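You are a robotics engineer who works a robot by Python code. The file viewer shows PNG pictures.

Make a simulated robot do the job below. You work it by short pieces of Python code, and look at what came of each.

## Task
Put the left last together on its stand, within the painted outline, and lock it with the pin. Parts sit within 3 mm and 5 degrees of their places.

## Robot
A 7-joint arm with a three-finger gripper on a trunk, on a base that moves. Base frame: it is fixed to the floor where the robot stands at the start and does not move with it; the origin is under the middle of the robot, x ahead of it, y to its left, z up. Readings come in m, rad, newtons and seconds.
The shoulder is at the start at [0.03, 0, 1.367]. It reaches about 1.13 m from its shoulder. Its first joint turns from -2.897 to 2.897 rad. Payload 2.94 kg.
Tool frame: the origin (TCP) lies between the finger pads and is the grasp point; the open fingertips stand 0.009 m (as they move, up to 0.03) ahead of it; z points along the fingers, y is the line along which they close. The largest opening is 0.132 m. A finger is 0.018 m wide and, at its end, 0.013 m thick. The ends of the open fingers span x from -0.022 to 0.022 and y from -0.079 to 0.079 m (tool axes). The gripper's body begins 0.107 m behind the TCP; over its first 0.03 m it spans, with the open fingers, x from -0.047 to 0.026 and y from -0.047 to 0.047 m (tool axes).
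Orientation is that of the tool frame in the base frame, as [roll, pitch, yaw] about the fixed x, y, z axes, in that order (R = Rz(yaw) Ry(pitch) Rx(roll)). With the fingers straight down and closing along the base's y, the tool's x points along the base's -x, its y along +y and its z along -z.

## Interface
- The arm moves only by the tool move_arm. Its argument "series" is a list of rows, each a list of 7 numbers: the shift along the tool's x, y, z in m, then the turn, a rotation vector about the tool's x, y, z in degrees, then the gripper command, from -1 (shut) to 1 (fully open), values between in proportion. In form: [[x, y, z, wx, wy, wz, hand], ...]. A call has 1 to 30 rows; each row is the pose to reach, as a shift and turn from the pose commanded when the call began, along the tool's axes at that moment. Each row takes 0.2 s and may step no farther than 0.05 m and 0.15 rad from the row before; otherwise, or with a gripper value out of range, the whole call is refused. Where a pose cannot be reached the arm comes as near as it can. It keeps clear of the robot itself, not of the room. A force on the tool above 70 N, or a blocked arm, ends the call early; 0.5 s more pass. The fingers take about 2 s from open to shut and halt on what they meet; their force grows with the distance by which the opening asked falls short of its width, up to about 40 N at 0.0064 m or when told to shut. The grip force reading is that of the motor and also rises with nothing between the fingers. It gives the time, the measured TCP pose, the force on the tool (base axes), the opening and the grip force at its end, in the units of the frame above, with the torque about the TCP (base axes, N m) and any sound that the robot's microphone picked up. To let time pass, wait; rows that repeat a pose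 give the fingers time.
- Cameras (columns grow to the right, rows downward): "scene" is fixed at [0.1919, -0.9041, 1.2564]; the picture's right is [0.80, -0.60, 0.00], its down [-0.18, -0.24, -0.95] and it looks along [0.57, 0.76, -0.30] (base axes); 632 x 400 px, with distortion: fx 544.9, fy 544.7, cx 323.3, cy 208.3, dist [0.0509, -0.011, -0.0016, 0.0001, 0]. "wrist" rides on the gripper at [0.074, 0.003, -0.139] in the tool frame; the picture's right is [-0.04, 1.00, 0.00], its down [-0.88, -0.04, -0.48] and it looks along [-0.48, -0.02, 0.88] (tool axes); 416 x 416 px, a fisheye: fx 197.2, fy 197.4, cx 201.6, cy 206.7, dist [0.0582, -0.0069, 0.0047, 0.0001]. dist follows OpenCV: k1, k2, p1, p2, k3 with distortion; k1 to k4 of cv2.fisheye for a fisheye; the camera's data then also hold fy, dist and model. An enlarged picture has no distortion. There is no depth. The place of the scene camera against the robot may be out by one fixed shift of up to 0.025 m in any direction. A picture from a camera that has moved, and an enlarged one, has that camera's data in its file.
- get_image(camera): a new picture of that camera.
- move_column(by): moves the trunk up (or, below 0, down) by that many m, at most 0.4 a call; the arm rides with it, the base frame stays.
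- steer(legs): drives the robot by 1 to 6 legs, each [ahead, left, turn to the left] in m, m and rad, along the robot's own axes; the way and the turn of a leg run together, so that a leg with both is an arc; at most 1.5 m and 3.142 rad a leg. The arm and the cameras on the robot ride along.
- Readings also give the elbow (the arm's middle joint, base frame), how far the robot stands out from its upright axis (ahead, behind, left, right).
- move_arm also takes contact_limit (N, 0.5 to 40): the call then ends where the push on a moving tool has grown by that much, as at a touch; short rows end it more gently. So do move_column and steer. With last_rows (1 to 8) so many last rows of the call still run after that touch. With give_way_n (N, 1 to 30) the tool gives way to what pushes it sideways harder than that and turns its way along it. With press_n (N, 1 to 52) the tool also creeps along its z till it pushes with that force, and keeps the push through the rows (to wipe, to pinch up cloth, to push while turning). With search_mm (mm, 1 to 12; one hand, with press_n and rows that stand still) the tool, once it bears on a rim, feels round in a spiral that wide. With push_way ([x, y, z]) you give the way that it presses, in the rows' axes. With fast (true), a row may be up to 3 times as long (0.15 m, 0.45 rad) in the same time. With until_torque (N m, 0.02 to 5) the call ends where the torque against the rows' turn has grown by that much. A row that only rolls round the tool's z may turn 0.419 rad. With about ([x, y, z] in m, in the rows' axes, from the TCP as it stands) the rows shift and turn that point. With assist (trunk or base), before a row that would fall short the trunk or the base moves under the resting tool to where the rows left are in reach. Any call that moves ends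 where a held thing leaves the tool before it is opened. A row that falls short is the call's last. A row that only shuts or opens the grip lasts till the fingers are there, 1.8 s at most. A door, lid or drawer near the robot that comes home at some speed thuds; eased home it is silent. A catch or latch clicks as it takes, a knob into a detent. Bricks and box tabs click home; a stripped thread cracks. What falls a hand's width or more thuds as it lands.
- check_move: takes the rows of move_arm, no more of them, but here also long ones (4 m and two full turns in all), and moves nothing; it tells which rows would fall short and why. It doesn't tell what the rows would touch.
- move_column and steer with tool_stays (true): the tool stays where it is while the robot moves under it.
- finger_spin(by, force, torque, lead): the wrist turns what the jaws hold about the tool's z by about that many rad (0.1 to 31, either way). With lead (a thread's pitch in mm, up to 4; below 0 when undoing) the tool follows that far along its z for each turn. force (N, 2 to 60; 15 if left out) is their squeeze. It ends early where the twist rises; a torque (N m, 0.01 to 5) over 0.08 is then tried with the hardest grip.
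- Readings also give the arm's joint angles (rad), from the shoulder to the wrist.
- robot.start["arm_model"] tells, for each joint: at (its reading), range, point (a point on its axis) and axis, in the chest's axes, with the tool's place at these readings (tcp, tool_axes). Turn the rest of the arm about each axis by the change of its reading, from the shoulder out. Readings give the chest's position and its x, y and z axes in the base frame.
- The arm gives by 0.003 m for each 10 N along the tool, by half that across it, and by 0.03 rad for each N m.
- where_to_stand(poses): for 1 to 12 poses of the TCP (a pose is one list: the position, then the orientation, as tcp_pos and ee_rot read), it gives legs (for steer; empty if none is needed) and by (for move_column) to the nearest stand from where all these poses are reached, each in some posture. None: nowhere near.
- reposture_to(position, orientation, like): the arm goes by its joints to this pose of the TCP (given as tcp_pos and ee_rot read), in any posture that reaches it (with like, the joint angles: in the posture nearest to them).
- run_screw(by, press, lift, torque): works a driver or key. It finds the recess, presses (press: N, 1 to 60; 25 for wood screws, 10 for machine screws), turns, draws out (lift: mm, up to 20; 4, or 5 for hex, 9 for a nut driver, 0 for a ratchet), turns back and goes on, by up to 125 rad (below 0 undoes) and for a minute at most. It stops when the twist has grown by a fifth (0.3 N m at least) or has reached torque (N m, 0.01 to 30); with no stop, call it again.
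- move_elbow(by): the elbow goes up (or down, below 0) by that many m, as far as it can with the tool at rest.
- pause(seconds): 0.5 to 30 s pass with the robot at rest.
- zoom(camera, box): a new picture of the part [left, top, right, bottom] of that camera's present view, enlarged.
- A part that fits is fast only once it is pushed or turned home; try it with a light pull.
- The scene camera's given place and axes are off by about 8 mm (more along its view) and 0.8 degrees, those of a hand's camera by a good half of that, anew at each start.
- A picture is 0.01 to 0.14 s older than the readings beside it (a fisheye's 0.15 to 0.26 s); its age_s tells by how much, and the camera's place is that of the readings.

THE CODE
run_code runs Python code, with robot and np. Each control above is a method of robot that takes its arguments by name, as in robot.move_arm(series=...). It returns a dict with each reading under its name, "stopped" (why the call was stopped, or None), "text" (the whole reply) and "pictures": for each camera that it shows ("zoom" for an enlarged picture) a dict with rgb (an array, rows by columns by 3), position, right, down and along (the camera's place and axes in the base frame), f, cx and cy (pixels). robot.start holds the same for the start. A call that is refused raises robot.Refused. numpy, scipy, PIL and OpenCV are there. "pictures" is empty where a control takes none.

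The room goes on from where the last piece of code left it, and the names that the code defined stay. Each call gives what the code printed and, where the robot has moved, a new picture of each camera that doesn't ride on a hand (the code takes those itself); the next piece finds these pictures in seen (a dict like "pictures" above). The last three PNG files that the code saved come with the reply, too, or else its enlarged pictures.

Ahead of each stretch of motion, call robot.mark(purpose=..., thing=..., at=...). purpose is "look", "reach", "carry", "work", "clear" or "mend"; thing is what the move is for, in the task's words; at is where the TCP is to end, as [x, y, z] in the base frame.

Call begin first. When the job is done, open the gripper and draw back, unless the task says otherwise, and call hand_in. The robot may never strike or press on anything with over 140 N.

Request:
begin()

```text
The code runs in /workdir/runs/start0.
time_s: 0.0
tcp_pos: [0.205, -0.3313, 1.1363]
ee_rot: [3.14, -0.001, -3.141]
contact_force: [-0.4, -0.5, -0.7]
ft_torque: [-0.01, 0.02, -0.03]
width: 0.132
grip_force: 0.1
joint angles: [1.087, -0.03, 0.597, 2.107, 0.0, 0.468, -1.089]
elbow: [0.0948, -0.1306, 1.7558]
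trunk travel left (down, up): [-0.43, 0.11]
robot x, y, heading: [0.0032, -0.0012, -0.001]
stands out: [0.27, 0.27, 0.27, 0.42]
chest position: [0.0028, -0.002, 1.3661]
chest axes: [[1.0, 0.0, -0.0017], [0.0, 1.0, 0.0014], [0.0017, -0.0014, 1.0]]
at 0 s; pictures: scene
```

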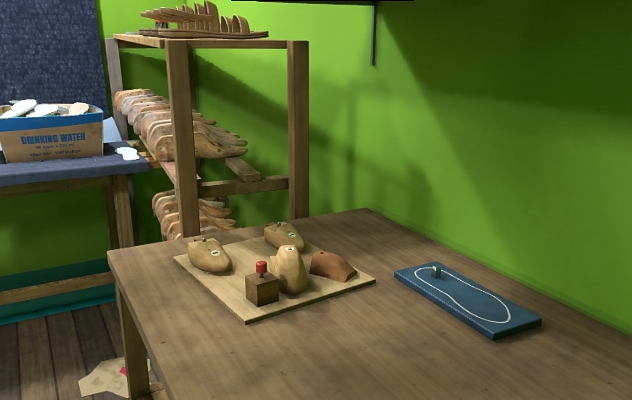

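```python
print(robot.start.keys())
print(robot.start['arm_model'])
p=robot.start['pictures']['scene']
print({k:v for k,v in p.items() if k!='rgb'})
from PIL import Image
z1=robot.zoom(camera='scene',box=[165,205,385,335])
z2=robot.zoom(camera='scene',box=[385,245,555,350])
w=robot.get_image(camera='wrist')
Image.fromarray(z1['pictures']['zoom']['rgb']).save('z1.png')
Image.fromarray(z2['pictures']['zoom']['rgb']).save('z2.png')
Image.fromarray(w['pictures']['wrist']['rgb']).save('w.png')
print(z1['text']); print({k:v for k,v in z1['pictures']['zoom'].items() if k!='rgb'})
print({k:v for k,v in w['pictures']['wrist'].items() if k!='rgb'})
```

```text
dict_keys(['stopped', 'text', 'time_s', 'tcp_pos', 'ee_rot', 'contact_force', 'ft_torque', 'width', 'grip_force', 'joint angles', 'elbow', 'trunk travel left (down, up)', 'robot x, y, heading', 'stands out', 'chest position', 'chest axes', 'pictures', 'arm_model'])
{'at': [1.08786, -0.03002, 0.5962, 2.10661, 0.0007, 0.4681, -1.08856], 'range': [[-2.86234, 2.86234], [-1.46608, 2.05949], [-0.45379, 1.65806], [0.03491, 2.56563], [-2.86234, 2.86234], [-2.00713, 2.00713], [-3.00197, 3.00197]], 'point': [[0.0279, 0.0017, -0.1769], [0.0276, 0.0019, 0.0011], [0.0241, 0.0082, 0.2246], [0.0958, -0.1288, 0.3913], [0.1409, -0.2147, 0.2925], [0.2002, -0.3274, 0.0423], [0.2004, -0.3275, -0.0277]], 'axis': [[0.0017, -0.0014, -1.0], [0.8856, 0.4644, 0.0009], [0.8856, 0.4644, 0.0009], [0.8856, 0.4644, 0.0009], [0.2114, -0.4014, -0.8912], [0.8859, 0.4638, 0.0012], [0.0024, -0.0019, -1.0]], 'slides': [False, False, False, False, False, False, False], 'tcp': [0.2009, -0.3279, -0.2257], 'tool_axes': [[-1.0, 0.0, -0.0024], [0.0, 1.0, -0.0019], [0.0024, -0.0019, -1.0]]}
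{'position': array([ 0.1919, -0.9041,  1.2564]), 'right': array([ 0.8005, -0.5994,  0.    ]), 'down': array([-0.1807, -0.2413, -0.9535]), 'along': array([ 0.5715,  0.7632, -0.3014]), 'f': 544.9, 'cx': 323.3, 'cy': 208.3, 'fy': 544.7, 'dist': array([ 0.0509, -0.011 , -0.0016,  0.0001,  0.    ]), 'model': 'radial', 'age_s': 0.113}
2.88 times; it has an f, cx and cy of its own
{'position': array([ 0.1919, -0.9041,  1.2564]), 'right': array([ 0.8005, -0.5994,  0.    ]), 'down': array([-0.1807, -0.2413, -0.9535]), 'along': array([ 0.5715,  0.7632, -0.3014]), 'f': 1570.2, 'cx': 454.3, 'cy': 20.3, 'age_s': 0.113}
{'position': array([ 0.1313, -0.3274,  1.2768]), 'right': array([4.280e-02, 9.991e-01, 4.000e-04]), 'down': array([ 0.8789, -0.0378,  0.4755]), 'along': array([ 0.4751, -0.0201, -0.8798]), 'f': 197.2, 'cx': 201.6, 'cy': 206.7, 'fy': 197.4, 'dist': array([ 0.0582, -0.0069,  0.0047,  0.0001]), 'model': 'fisheye', 'age_s': 0.203}
at 0 s; pictures: z1.png, z2.png, w.png
```

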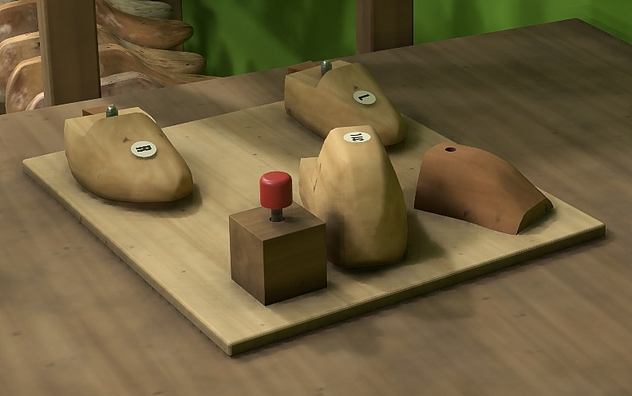

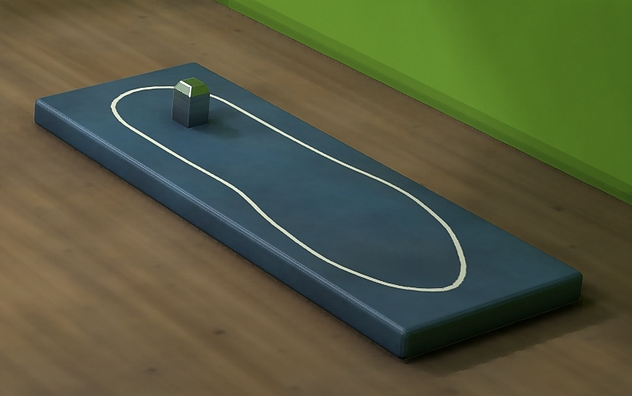

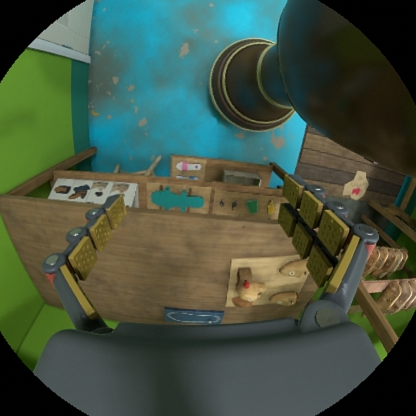

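```python
def Z(cam,box,name,scale=1):
    z=robot.zoom(camera=cam,box=box)['pictures']['zoom']
    im=Image.fromarray(z['rgb'])
    if scale!=1: im=im.resize((int(im.width*scale),int(im.height*scale)),Image.LANCZOS)
    im.save(name); return z
za=Z('scene',[175,225,255,280],'a.png',1.5)
zb=Z('scene',[250,212,330,262],'b.png',1.5)
zc=Z('scene',[240,235,365,312],'c.png',1.5)
```

```text
at 0 s; pictures: a.png, b.png, c.png
```

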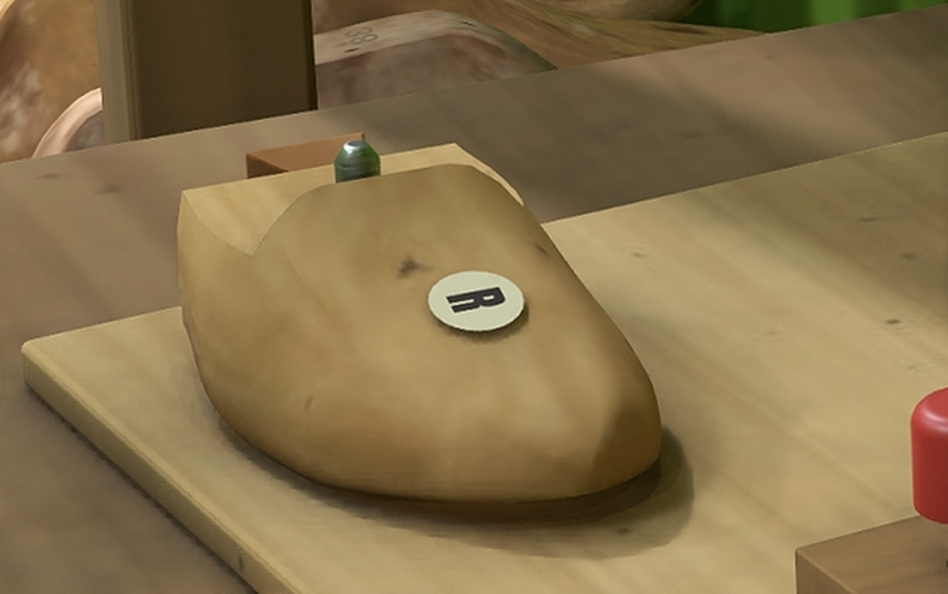

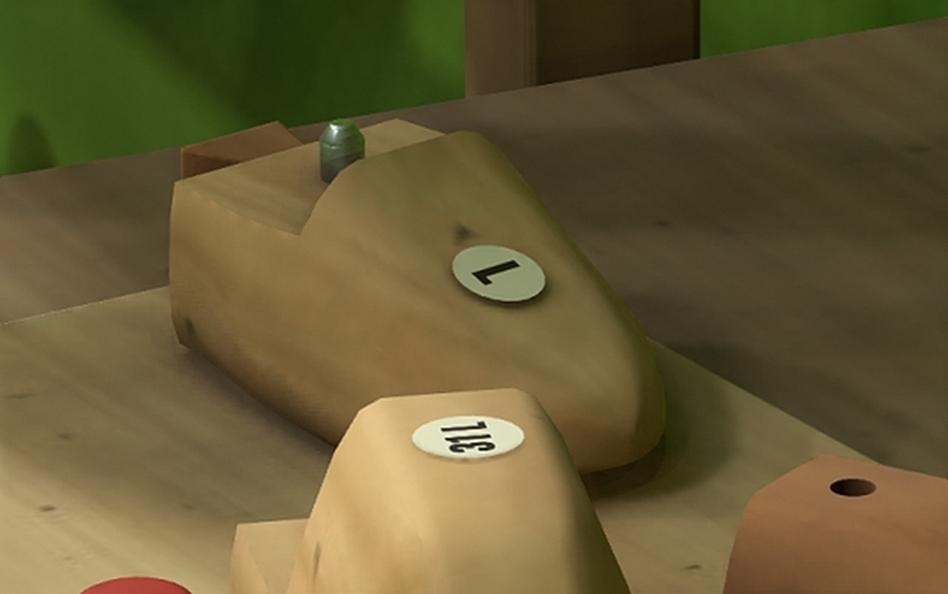

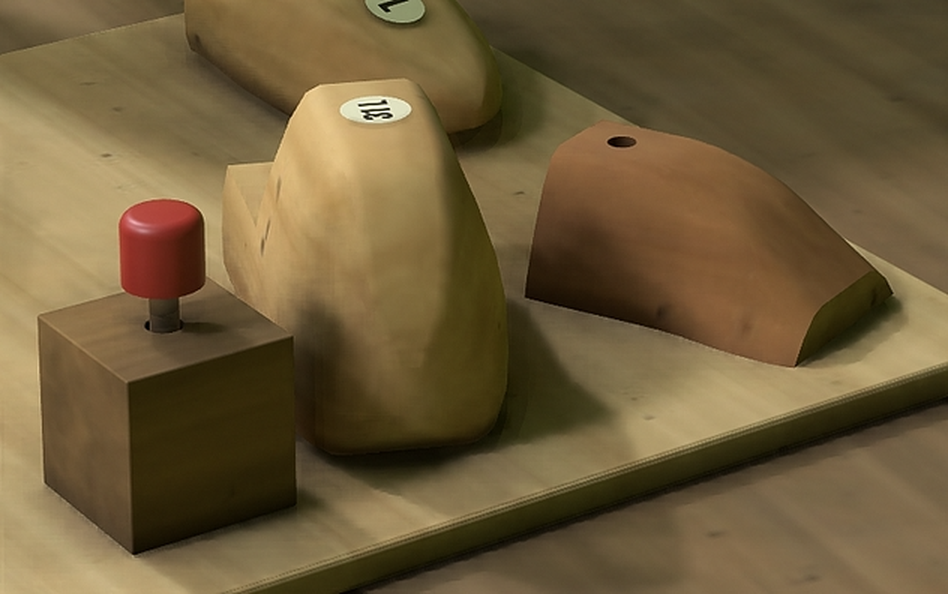

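```python
zd=Z('scene',[405,255,475,300],'a.png',1.5)
ze=Z('wrist',[220,240,320,320],'b.png',2)
zf=Z('wrist',[150,280,240,340],'c.png',2)
```

```text
at 0 s; pictures: a.png, b.png, c.png
```

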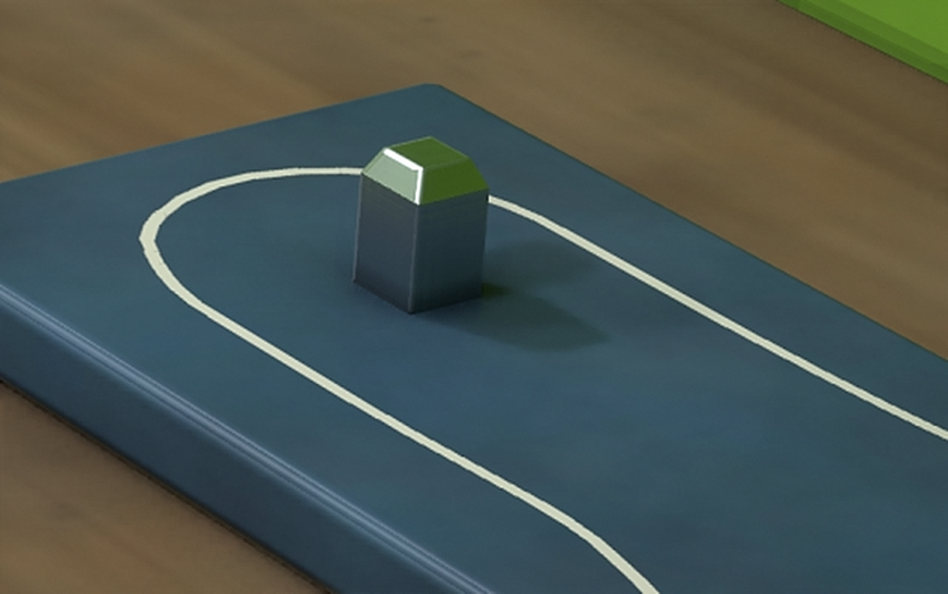

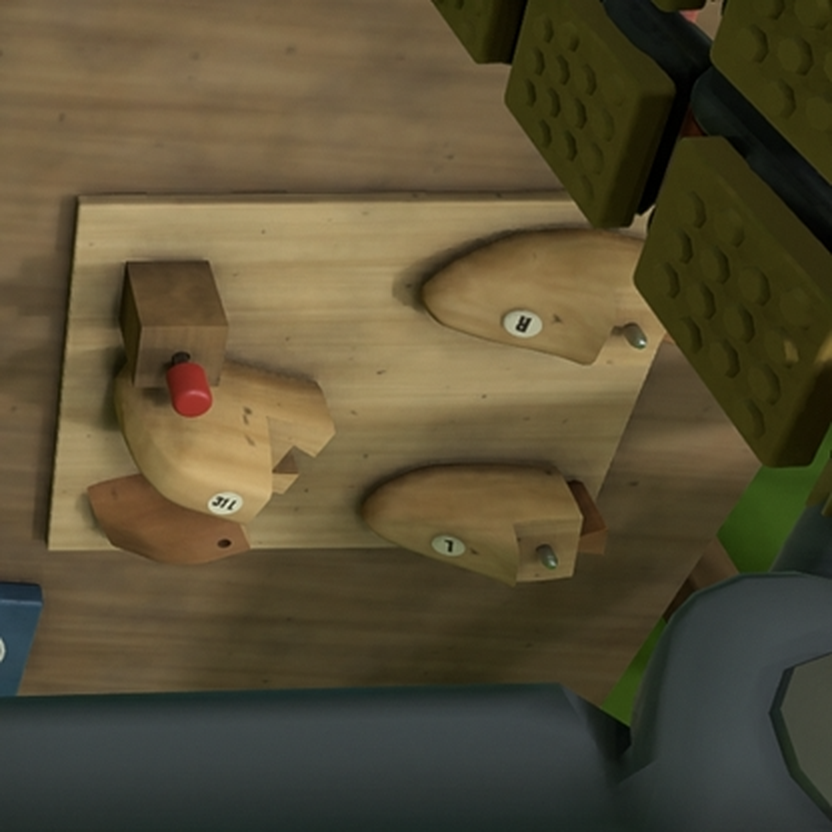

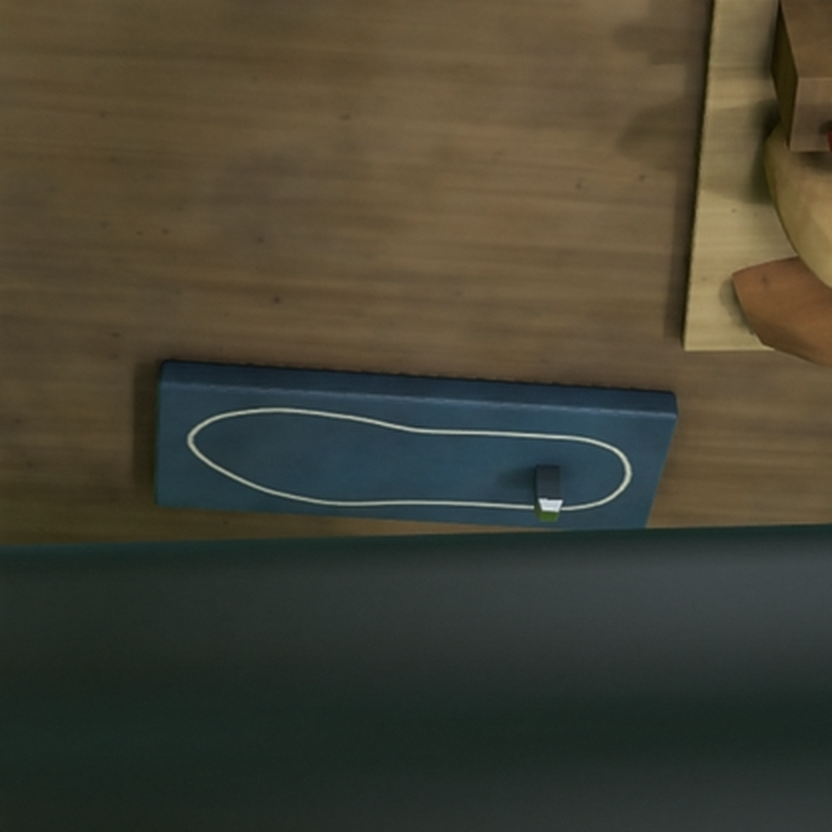

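```python
import cv2, pickle
from scipy.spatial.transform import Rotation as Rot
from scipy.optimize import least_squares
from PIL import ImageDraw
np.set_printoptions(precision=4,suppress=True,linewidth=150)
def camR(p): return np.array([p['right'],p['down'],p['along']]).T
def ray(p,u,v):
    fy=p.get('fy',p['f'])
    m=p.get('model')
    K=np.array([[p['f'],0,p['cx']],[0,fy,p['cy']],[0,0,1.]])
    if m=='fisheye':
        x,y=cv2.fisheye.undistortPoints(np.array([[[u,v]]],float),K,np.array(p['dist'],float))[0,0]
    elif m=='radial':
        x,y=cv2.undistortPoints(np.array([[[u,v]]],float),K,np.array(p['dist'],float))[0,0]
    else: x,y=(u-p['cx'])/p['f'],(v-p['cy'])/fy
    d=camR(p)@np.array([x,y,1.]); return np.array(p['position'],float),d/np.linalg.norm(d)
def proj(p,X):
    X=np.atleast_2d(X); c=(X-p['position'])@camR(p)
    fy=p.get('fy',p['f']); m=p.get('model')
    K=np.array([[p['f'],0,p['cx']],[0,fy,p['cy']],[0,0,1.]])
    if m=='fisheye':
        return cv2.fisheye.projectPoints(c[:,None,:],np.zeros(3),np.zeros(3),K,np.array(p['dist'],float))[0][:,0]
    if m=='radial':
        return cv2.projectPoints(c[:,None,:],np.zeros(3),np.zeros(3),K,np.array(p['dist'],float))[0][:,0]
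    return np.c_[p['f']*c[:,0]/c[:,2]+p['cx'],fy*c[:,1]/c[:,2]+p['cy']]
def onz(p,u,v,z):
    o,d=ray(p,u,v); return o+d*(z-o[2])/d[2]
def tri(*obs):
    A=np.zeros((3,3));b=np.zeros(3);rs=[]
    for p,u,v in obs:
        o,d=ray(p,u,v);M=np.eye(3)-np.outer(d,d);A+=M;b+=M@o;rs.append((o,M))
    X=np.linalg.solve(A,b)
    return X,np.array([np.linalg.norm(M@(X-o)) for o,M in rs])
def meta(p): return {k:v for k,v in p.items() if k!='rgb'}
print(meta(ze)); print(ze['rgb'].shape, za['rgb'].shape)
g1=Z('wrist',[225,262,275,312],'a.png',2)
g2=Z('wrist',[260,275,310,325],'b.png',2)
g3=Z('wrist',[160,292,230,340],'c.png',2)
```

```text
{'position': array([ 0.1313, -0.3274,  1.2768]), 'right': array([0.0428, 0.9991, 0.0004]), 'down': array([ 0.8789, -0.0378,  0.4755]), 'along': array([ 0.4751, -0.0201, -0.8798]), 'f': 637.4, 'cx': -60.2, 'cy': -74.1, 'age_s': 0.203}
(416, 416, 3) (396, 632, 3)
at 0 s; pictures: a.png, b.png, c.png
```

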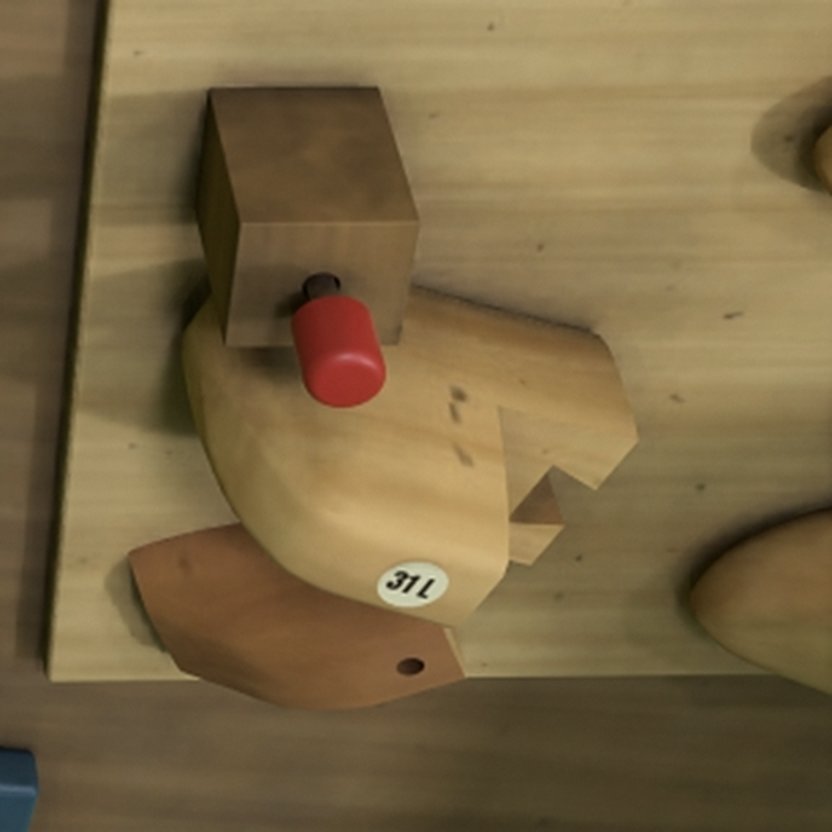

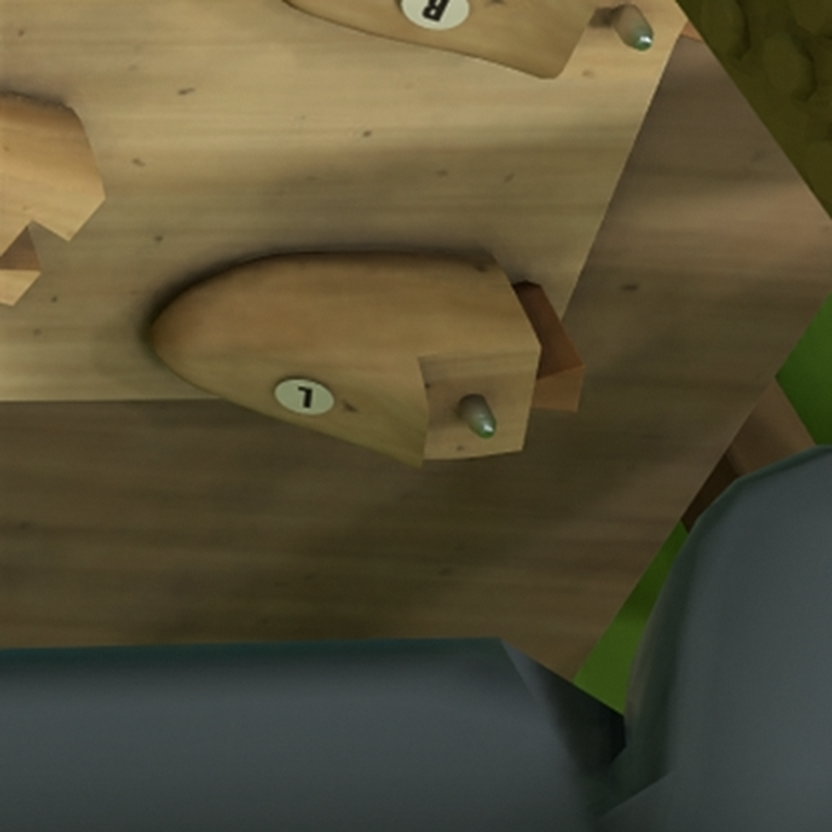

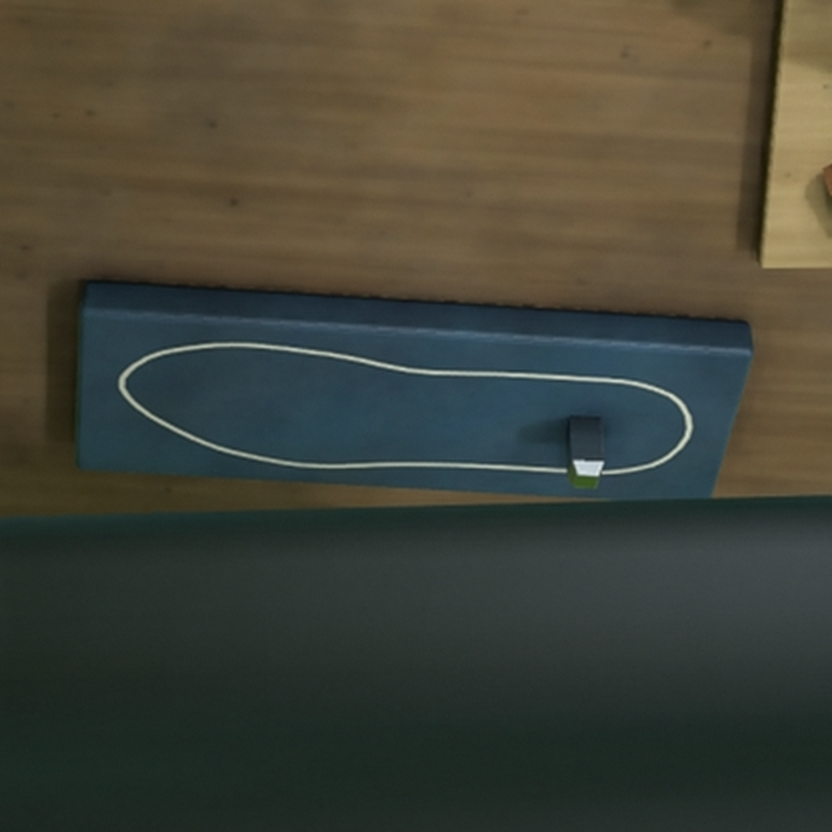

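```python
def S(p,u,v,s): return (p,(u+.5)/s-.5,(v+.5)/s-.5)
Z1=z1['pictures']['zoom'];Z2=z2['pictures']['zoom']
F={
'heel label':[S(zc,375,110,1.5),S(g1,412,584,2)],
'block hole':[S(zc,621,142,1.5),S(g1,410,666,2)],
'pin top':[S(zc,162,213,1.5),S(g1,344,380,2)],
'cube bottom near':[S(zc,133,553,1.5),S(g1,209,88,2)],
'cube top near':[S(zc,128,381,1.5),S(g1,240,223,2)],
'cube top left':[S(zc,38,316,1.5),S(g1,418,222,2)],
'cube top right':[S(zc,293,337,1.5),S(g1,225,346,2)],
'L label':[S(zb,499,273,1.5),S(g2,304,396,2)],
'L dowel top':[S(zb,342,122,1.5),S(g2,486,431,2)],
'R label':[S(za,476,301,1.5),S(ze,522,323,2)],
'post top':[S(zd,425,153,1.5),S(g3,586,482,2)],
'post bot near':[S(zd,411,313,1.5),S(g3,570,417,2)],
'post bot left':[S(zd,354,283,1.5),S(g3,600,417,2)],
'stand near top':[S(Z2,405,333,1),S(g3,83,309,2)],
'stand right top':[S(Z2,581,273,1),S(g3,79,466,2)],
'stand left top':[S(Z2,36,101,1),S(g3,752,353,2)],
'tray near top':[S(Z1,229,345,1),S(ze,79,202,2)],
'tray right top':[S(Z1,605,225,1),S(g1,50,680,2)],
}
for k,o in F.items():
    X,r=tri(*o);print(k,X,r)
```

```text
heel label [ 0.6504 -0.1991  0.9219] [0.0011 0.0011]
block hole [ 0.7271 -0.1857  0.8909] [0.0008 0.0008]
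pin top [ 0.5858 -0.2181  0.9211] [0.0015 0.0015]
cube bottom near [ 0.5672 -0.2357  0.8583] [0.0032 0.0032]
cube top near [ 0.5671 -0.2356  0.8961] [0.0024 0.0024]
cube top left [ 0.5668 -0.1995  0.8974] [0.0026 0.0026]
cube top right [ 0.6056 -0.2366  0.8954] [0.0023 0.0023]
L label [ 0.7374 -0.075   0.8892] [0.0002 0.0002]
L dowel top [ 0.7347 -0.0316  0.9032] [0.0006 0.0006]
R label [ 0.5776 -0.0719  0.8917] [0.0019 0.0019]
post top [ 0.8664 -0.3276  0.8782] [0.0007 0.0007]
post bot near [ 0.8603 -0.3324  0.8591] [0.001 0.001]
post bot left [ 0.861  -0.3218  0.8592] [0.0008 0.0008]
stand near top [ 0.7993 -0.4979  0.8528] [0.0017 0.0017]
stand right top [ 0.8927 -0.5124  0.8534] [0.0012 0.0012]
stand left top [ 0.8257 -0.2688  0.8589] [0.001 0.001]
tray near top [ 0.5333 -0.2575  0.8554] [0.0032 0.0032]
tray right top [ 0.7845 -0.2654  0.8543] [0.0014 0.0014]
at 0 s; pictures: none, as the robot has not moved
```

```python
W0=w['pictures']['wrist']
h1=Z('wrist',[100,20,330,250],'a.png',2)
h2=Z('wrist',[20,130,200,260],'b.png',2)
h3=Z('wrist',[160,130,340,260],'c.png',2)
for uv in [(140,208),(210,213),(280,221),(40,200)]:
    print(uv,onz(W0,*uv,0.845))
S0=robot.start['pictures']['scene']
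for uv in [(107,251),(165,399),(365,208),(631,338)]:
    print(uv,onz(S0,*uv,0.845))
def pose(x,y,z,yaw): return [x,y,z,np.pi,0,yaw]
print(robot.where_to_stand(poses=[pose(.65,-.2,.9,np.pi/2),pose(.866,-.33,.9,-np.pi/2),pose(.866,-.33,1.0,-np.pi/2),pose(.737,-.06,.88,-np.pi/2),pose(.85,-.41,.88,-np.pi/2),pose(.586,-.218,.92,-np.pi/2)]))
```

```text
(140, 208) [ 0.3615 -0.4954  0.845 ]
(210, 213) [ 0.3835 -0.3168  0.845 ]
(280, 221) [ 0.4178 -0.1262  0.845 ]
(40, 200) [ 0.3207 -0.8219  0.845 ]
(107, 251) [0.4568 0.1692 0.845 ]
(165, 399) [ 0.3728 -0.35    0.845 ]
(365, 208) [1.0572 0.0769 0.845 ]
(631, 338) [ 0.9545 -0.6116  0.845 ]
{'stopped': None, 'text': 'legs: [[0.15, -0.225, 0.0]]\nby: -0.1', 'legs': [[0.15, -0.225, 0.0]], 'by': -0.1, 'pictures': {}}
at 0 s; pictures: scene, a.png, b.png, c.png
```

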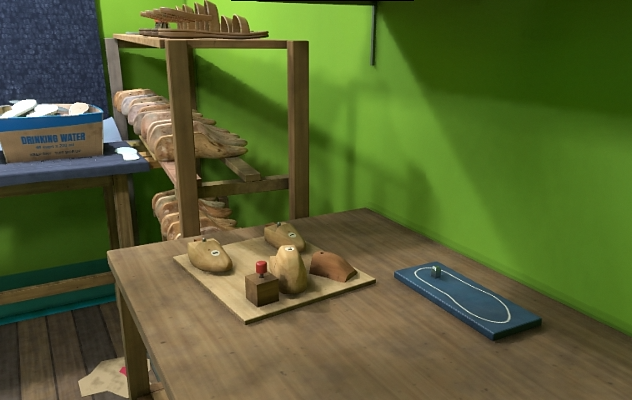

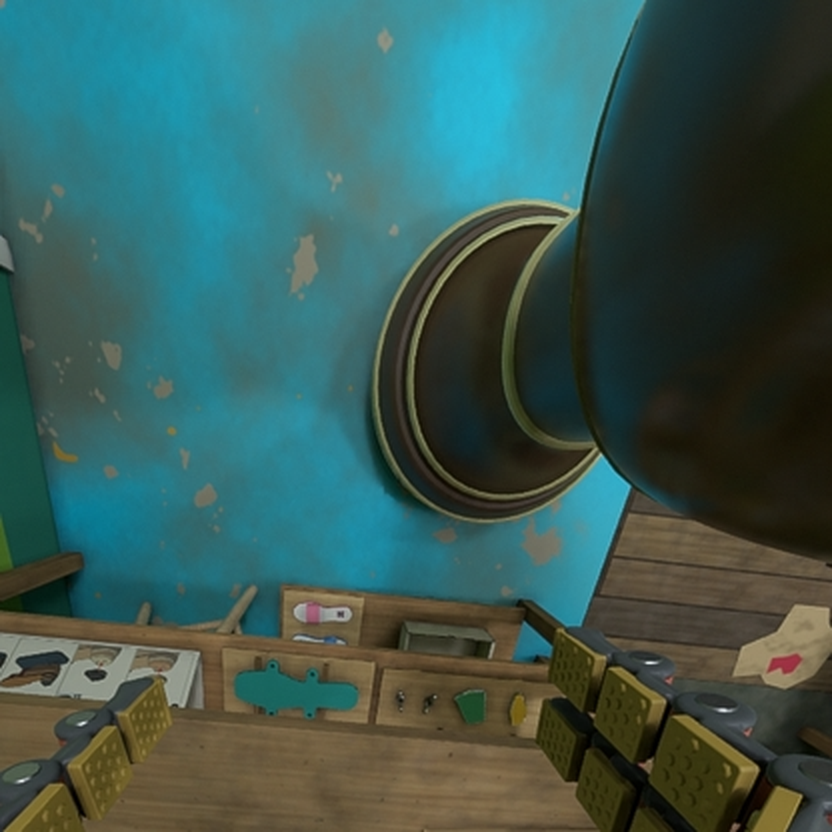

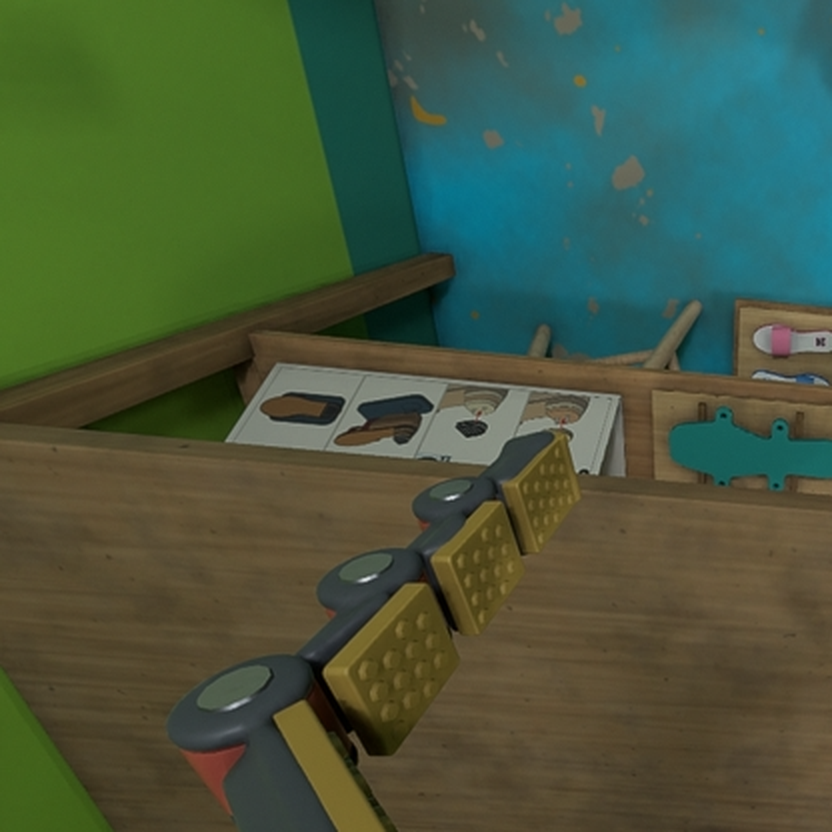

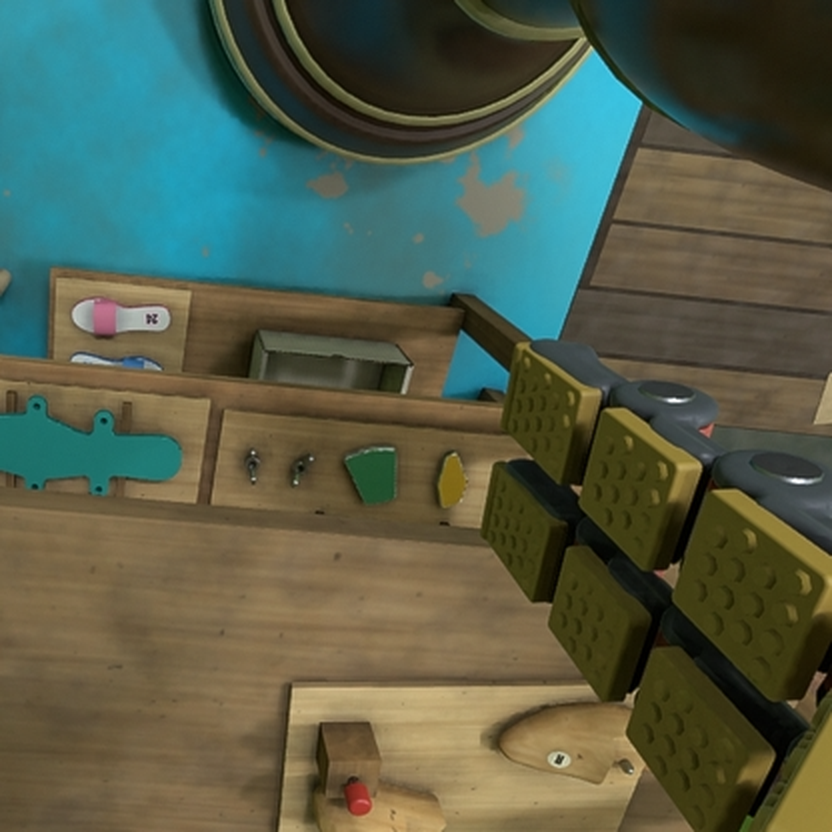

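```python
print('leg foot',onz(*S(h3,455,295,2),0))
print('far leg foot',onz(*S(h2,453,257,2),0))
print('stool',onz(*S(h2,697,302,2),0),onz(*S(h2,543,326,2),0))
for z in (0.1,0.2,0.3): print('shelf',z,onz(*S(h3,50,268,2),z),onz(*S(h3,462,310,2),z))
for z in (0.5,0.6): print('shelf2',z,onz(*S(h3,0,356,2),z),onz(*S(h3,500,402,2),z))
print('base',onz(*S(h3,385,165,2),0.03))
```

```text
leg foot [0.4981 0.1324 0.    ]
far leg foot [ 0.3223 -1.0647  0.    ]
stool [ 0.4265 -0.6148  0.    ] [ 0.4606 -0.9285  0.    ]
shelf 0.1 [ 0.4014 -0.5236  0.1   ] [0.4936 0.1104 0.1   ]
shelf 0.2 [ 0.3784 -0.5069  0.2   ] [0.4628 0.0732 0.2   ]
shelf 0.3 [ 0.3555 -0.4902  0.3   ] [0.432 0.036 0.3  ]
shelf2 0.5 [ 0.3994 -0.5207  0.5   ] [0.4753 0.017  0.5   ]
shelf2 0.6 [ 0.3649 -0.4959  0.6   ] [ 0.431  -0.0273  0.6   ]
base [ 0.2852 -0.0105  0.03  ]
at 0 s; pictures: none, as the robot has not moved
```

```python
LOG=[]
def Rof(r): return Rot.from_euler('xyz',r['ee_rot']).as_matrix()
def show(r):
    print('t',r['time_s'],'stop',r['stopped'],'\n pos',r['tcp_pos'],'rot',r['ee_rot'],'F',r['contact_force'],'T',r['ft_torque'],'w',r['width'],'g',r['grip_force'],'\n q',r['joint angles'])
robot.mark(purpose='reach',thing='heel part of the left last',at=[0.65,-0.2,0.9])
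cur=robot.steer(legs=[[0.08,-0.25,0]])
print(cur['text'])
W1=robot.get_image(camera='wrist')['pictures']['wrist']
Image.fromarray(W1['rgb']).resize((832,832),Image.LANCZOS).save('a.png')
```

```text
time_s: 2.5
tcp_pos: [0.2875, -0.5796, 1.1378]
ee_rot: [3.14, -0.001, -3.14]
contact_force: [0.1, -0.1, 0.3]
ft_torque: [-0.01, -0.06, 0.02]
width: 0.132
grip_force: 0.1
joint angles: [1.087, -0.031, 0.595, 2.108, 0.0, 0.469, -1.087]
elbow: [0.1805, -0.3771, 1.7565]
trunk travel left (down, up): [-0.43, 0.11]
robot x, y, heading: [0.084, -0.247, -0.004]
stands out: [0.27, 0.285, 0.27, 0.419]
chest position: [0.0827, -0.2517, 1.3656]
chest axes: [[1.0, 0.0016, -0.0018], [-0.0016, 1.0, 0.0017], [0.0018, -0.0017, 1.0]]
at 3 s; pictures: scene, a.png
```

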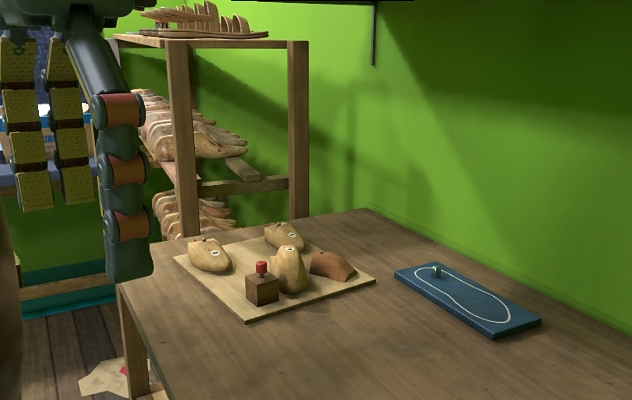

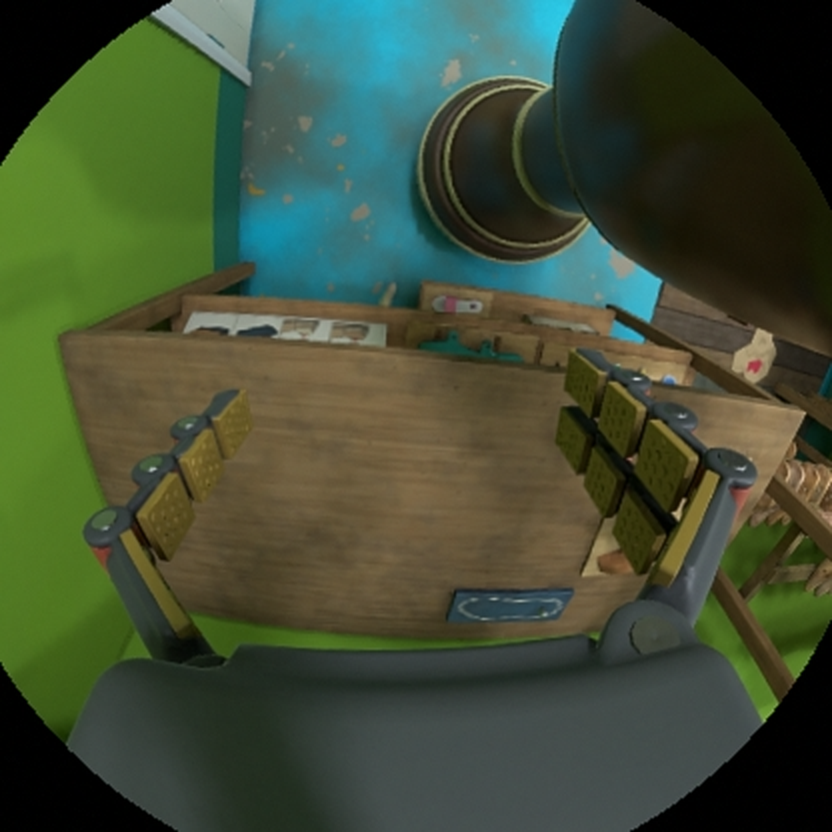

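```python
S1=seen['scene']; R1=cur
sg=robot.zoom(camera='scene',box=[0,0,200,300])['pictures']['zoom']
k1=Z('wrist',[215,275,295,330],'b.png',2)
SHOTS={}  # name -> (picture, tcp pos, R)
def reg(name,p,r): SHOTS[name]=(p,np.array(r['tcp_pos']),Rof(r))
for n,p in dict(ze=ze,zf=zf,g1=g1,g2=g2,g3=g3,W0=W0).items(): reg(n,p,robot.start)
reg('k1',k1,cur);reg('W1',W1,cur)
Rt=Rof(cur); CAM_t=Rt.T@(W1['position']-np.array(cur['tcp_pos'])); CAM_R=Rt.T@camR(W1)
print(CAM_t,CAM_R)
Rt0=Rof(robot.start);print(Rt0.T@(W0['position']-np.array(robot.start['tcp_pos'])),Rt0.T@camR(W0))
def Rdown(a):  # a: heading of tool x in degrees
    a=np.radians(a); x=np.array([np.cos(a),np.sin(a),0]); z=np.array([0,0,-1.]); return np.array([x,np.cross(z,x),z]).T
def predcam(pos,R):
    p=meta(W1); p=dict(p); M=R@CAM_R
    p.update(position=np.array(pos)+R@CAM_t,right=M[:,0],down=M[:,1],along=M[:,2]); return p
def hcmd(wd): return float(np.clip(wd/0.066-1,-1,1))
HAND=1.0
def rows_to(wps,hand=None,vmax=0.04,wmax=0.12,nmin=2,start=None,hold=0):
    """wps: list of (pos,R); smooth path through them, eased at both ends"""
    r=start or cur
    p0=np.array(r['tcp_pos']);R0=Rof(r)
    P=[p0]+[np.array(a[0],float) for a in wps];Rs=[R0]+[a[1] for a in wps]
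    dp=[];dR=[]
    for i in range(len(P)-1):
        rv=Rot.from_matrix(Rs[i].T@Rs[i+1]).as_rotvec()
        c=max(np.linalg.norm(P[i+1]-P[i])/vmax,np.linalg.norm(rv)/wmax,1e-3)
        n=max(int(c*20),2)
        for t in np.arange(n)/n:
            dp.append(P[i]+(P[i+1]-P[i])*t);dR.append(Rs[i]@Rot.from_rotvec(rv*t).as_matrix())
    dp.append(P[-1]);dR.append(Rs[-1]);dp=np.array(dp)
    if len(wps)>1:
        k=21;pad=np.r_[2*dp[0]-dp[k:0:-1],dp,2*dp[-1]-dp[-2:-k-2:-1]] if len(dp)>k+2 else None
        if pad is not None:
            ker=np.hanning(2*k+1);ker/=ker.sum()
            dp=np.array([np.convolve(pad[:,j],ker,'valid') for j in range(3)]).T
    cost=np.r_[0,np.cumsum([max(np.linalg.norm(dp[i+1]-dp[i])/vmax,Rot.from_matrix(dR[i].T@dR[i+1]).magnitude()/wmax,1e-6) for i in range(len(dp)-1)])]
    n=max(int(np.ceil(cost[-1]))+2,nmin)
    wts=np.ones(n)
    if n>=4: wts[0]=wts[-1]=0.35;wts[1]=wts[-2]=0.7
    s=np.cumsum(wts)/wts.sum()*cost[-1]
    rows=[];h1=HAND if hand is None else hand
    for i,si in enumerate(s):
        x=np.interp(si,cost,np.arange(len(dp)));j=min(int(x),len(dp)-2);t=x-j
        p=dp[j]*(1-t)+dp[j+1]*t
        R=dR[j]@Rot.from_rotvec(t*Rot.from_matrix(dR[j].T@dR[j+1]).as_rotvec()).as_matrix()
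        rows.append([*(R0.T@(p-p0)),*np.degrees(Rot.from_matrix(R0.T@R).as_rotvec()),h1])
    rows+= [rows[-1]]*hold
    return [[float(v) for v in q] for q in rows]
def go(wps,hand=None,vmax=0.04,wmax=0.12,nmin=2,hold=0,**kw):
    global cur,HAND
    rows=rows_to(wps,hand,vmax,wmax,nmin,hold=hold)
    cur=robot.move_arm(series=rows,**kw)
    if hand is not None: HAND=hand
    LOG.append(cur['text']);show(cur);return cur
pts={'post':[.866,-.328,.87],'toe':[.845,-.5,.855],'heel':[.65,-.2,.9],'blk':[.73,-.22,.87],'L':[.737,-.06,.89],'pin':[.586,-.218,.92]}
for pos,a in [((.55,-.34,1.06),165),((.6,-.32,1.06),150),((.62,-.30,1.05),180),((.65,-.2,1.03),72)]:
    c=predcam(pos,Rdown(a));print(pos,a,{k:proj(c,np.array(v))[0].round() for k,v in pts.items()})
```

```text
[ 0.075   0.0038 -0.1386] [[-0.0435 -0.8797 -0.4735]
 [ 0.999  -0.0381 -0.0209]
 [ 0.0002 -0.4739  0.8805]]
[ 0.0738  0.0042 -0.1404] [[-0.0434 -0.8784 -0.476 ]
 [ 0.9991 -0.0376 -0.0218]
 [ 0.0011 -0.4764  0.8793]]
(0.55, -0.34, 1.06) 165 {'post': array([244., 276.]), 'toe': array([177., 281.]), 'heel': array([295., 190.]), 'blk': array([283., 221.]), 'L': array([352., 208.]), 'pin': array([285., 162.])}
(0.6, -0.32, 1.06) 150 {'post': array([261., 255.]), 'toe': array([193., 274.]), 'heel': array([283., 146.]), 'blk': array([283., 185.]), 'L': array([358., 153.]), 'pin': array([258., 116.])}
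(0.62, -0.3, 1.05) 180 {'post': array([194., 266.]), 'toe': array([122., 254.]), 'heel': array([265., 176.]), 'blk': array([246., 211.]), 'L': array([325., 216.]), 'pin': array([260., 138.])}
(0.65, -0.2, 1.03) 72 {'post': array([334., 187.]), 'toe': array([322., 251.]), 'heel': array([201., 163.]), 'blk': array([254., 153.]), 'L': array([226.,  45.]), 'pin': array([163., 194.])}
at 3 s; pictures: b.png
```

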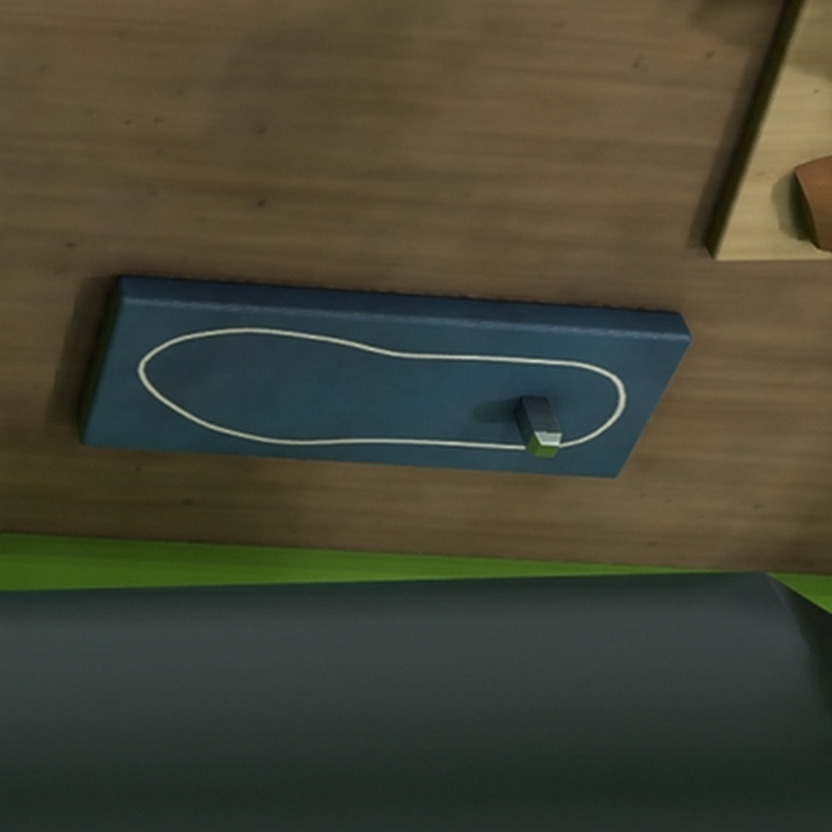

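```python
def zoom_at(X,half,name=None,scale=2,cam='wrist',base=None):
    base=base or (WW if cam=='wrist' else S0)
    u,v=proj(base,np.array(X,float))[0]
    if cam=='wrist':
        box=[u-half,v-half,u+half,v+half];W_,H_=416,416
    else:
        box=[u-half*1.58,v-half,u+half*1.58,v+half];W_,H_=632,400
    dx=max(0,-box[0])-max(0,box[2]-W_);dy=max(0,-box[1])-max(0,box[3]-H_)
    box=[int(round(box[0]+dx)),int(round(box[1]+dy)),int(round(box[2]+dx)),int(round(box[3]+dy))]
    z=robot.zoom(camera=cam,box=box)['pictures']['zoom']
    if name:
        im=Image.fromarray(z['rgb']);im.resize((int(im.width*scale),int(im.height*scale)),Image.LANCZOS).save(name)
    return z
CT=[]
def wrist(name=None):
    global WW
    WW=robot.get_image(camera='wrist')['pictures']['wrist']
    Rt=Rof(cur);CT.append((Rt.T@(WW['position']-np.array(cur['tcp_pos'])),Rt.T@camR(WW)))
    if name: Image.fromarray(WW['rgb']).resize((832,832),Image.LANCZOS).save(name)
    return WW
CT+= [(CAM_t,CAM_R),(Rt0.T@(W0['position']-np.array(robot.start['tcp_pos'])),Rt0.T@camR(W0))]
robot.mark(purpose='reach',thing='heel part of the left last',at=[0.65,-0.2,0.9])
wp=[((0.6,-0.31,1.06),Rdown(150))]
print(robot.check_move(series=rows_to(wp))['text'])
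go(wp)
W2=wrist('a.png');R2=cur
m1=zoom_at([.65,-.2,.89],35,'b.png')
m2=zoom_at([.855,-.39,.86],60,'c.png')
print(CT[-1])
```

```text
every row is in reach
t 6.3 stop None 
 pos [0.599, -0.3088, 1.0606] rot [-3.14, -0.005, 2.623] F [-0.7, -0.5, 0.3] T [0.04, -0.01, 0.01] w 0.132 g 0.0 
 q [0.127, 0.297, 0.614, 1.775, 0.002, 0.456, 0.391]
(array([ 0.0753,  0.0029, -0.1399]), array([[-0.0434, -0.8793, -0.4742],
       [ 0.9991, -0.0383, -0.0206],
       [-0.    , -0.4747,  0.8802]]))
at 6 s; pictures: scene, a.png, b.png, c.png
```

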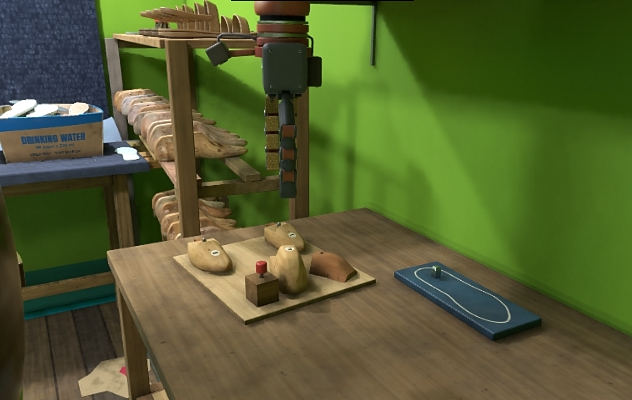

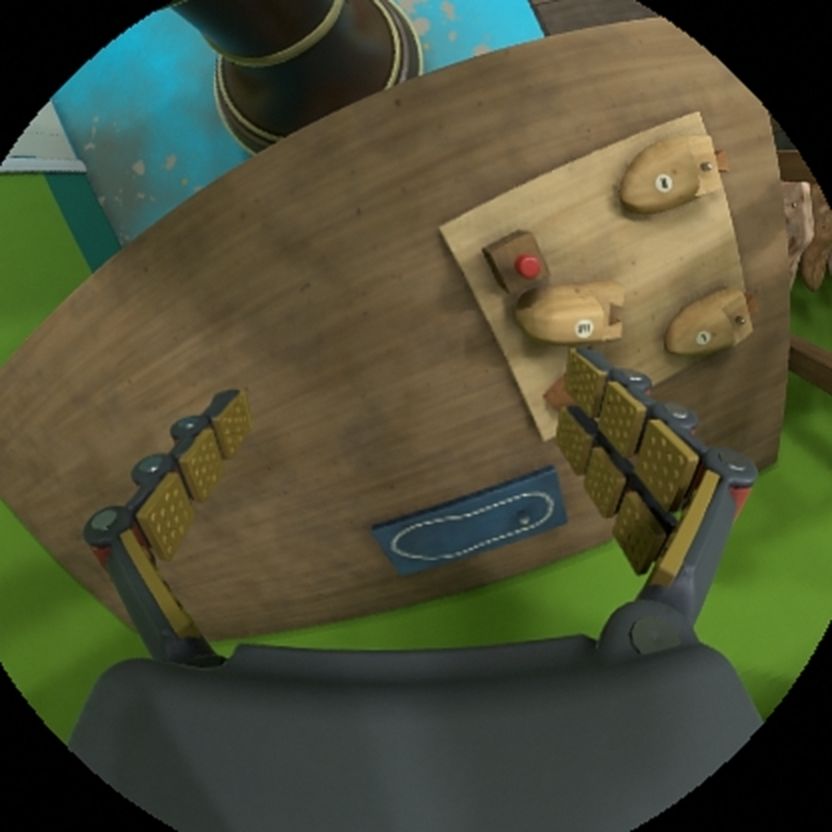

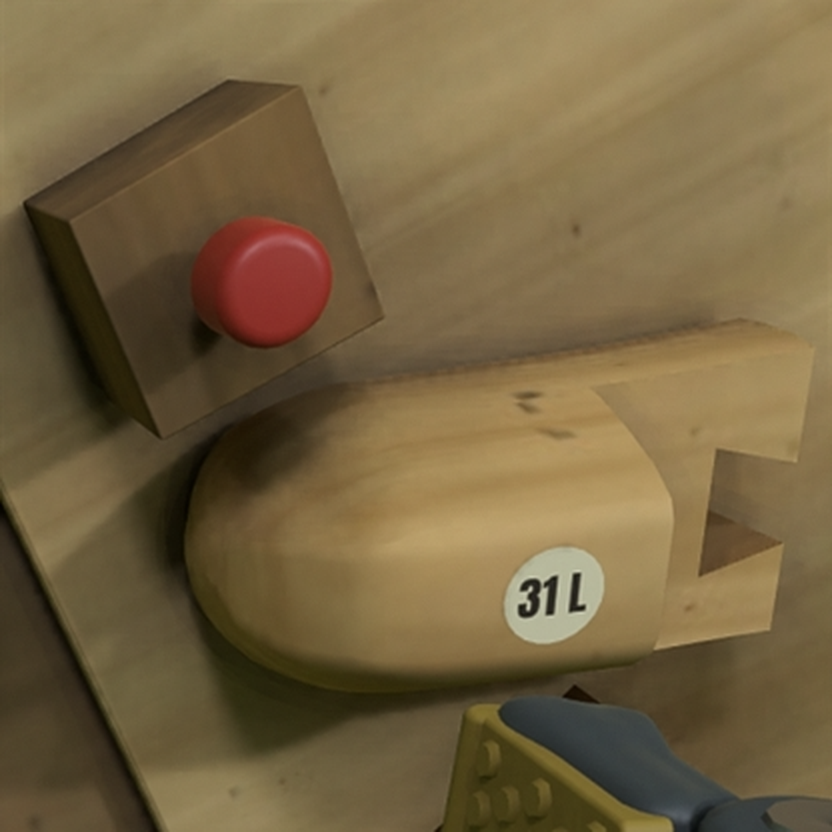

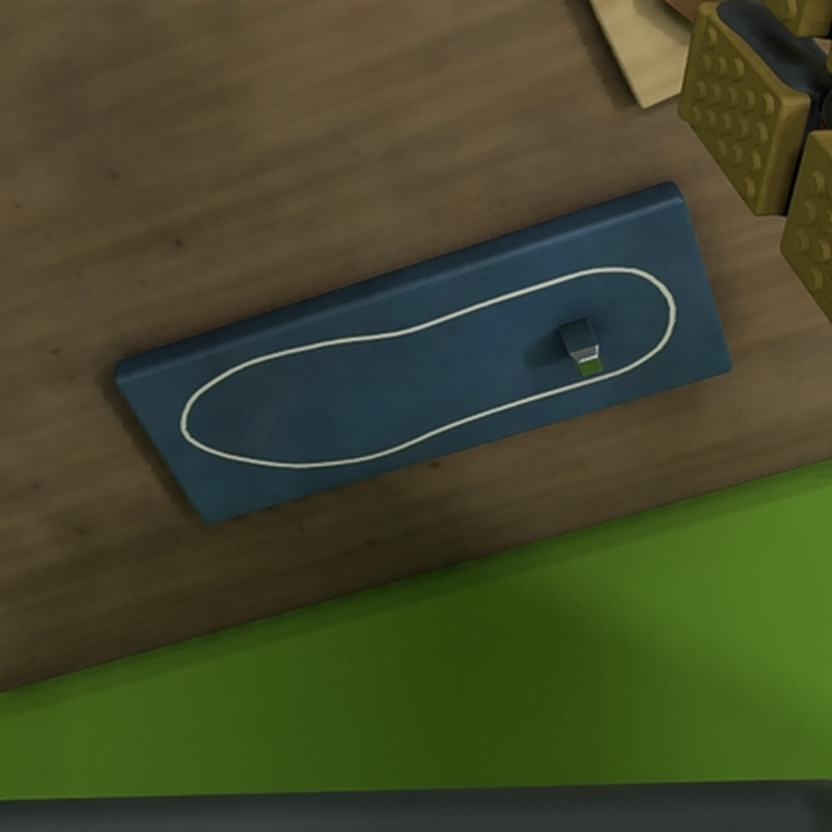

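```python
m3=zoom_at([.866,-.328,.865],22,'a.png')
m4=zoom_at([.737,-.07,.88],33,'b.png')
m5=zoom_at([.577,-.07,.88],33)
m6=zoom_at([.845,-.47,.86],33)
s2=zoom_at([.6,-.31,1.09],55,'c.png',1.5,cam='scene')
```

```text
at 6 s; pictures: a.png, b.png, c.png
```

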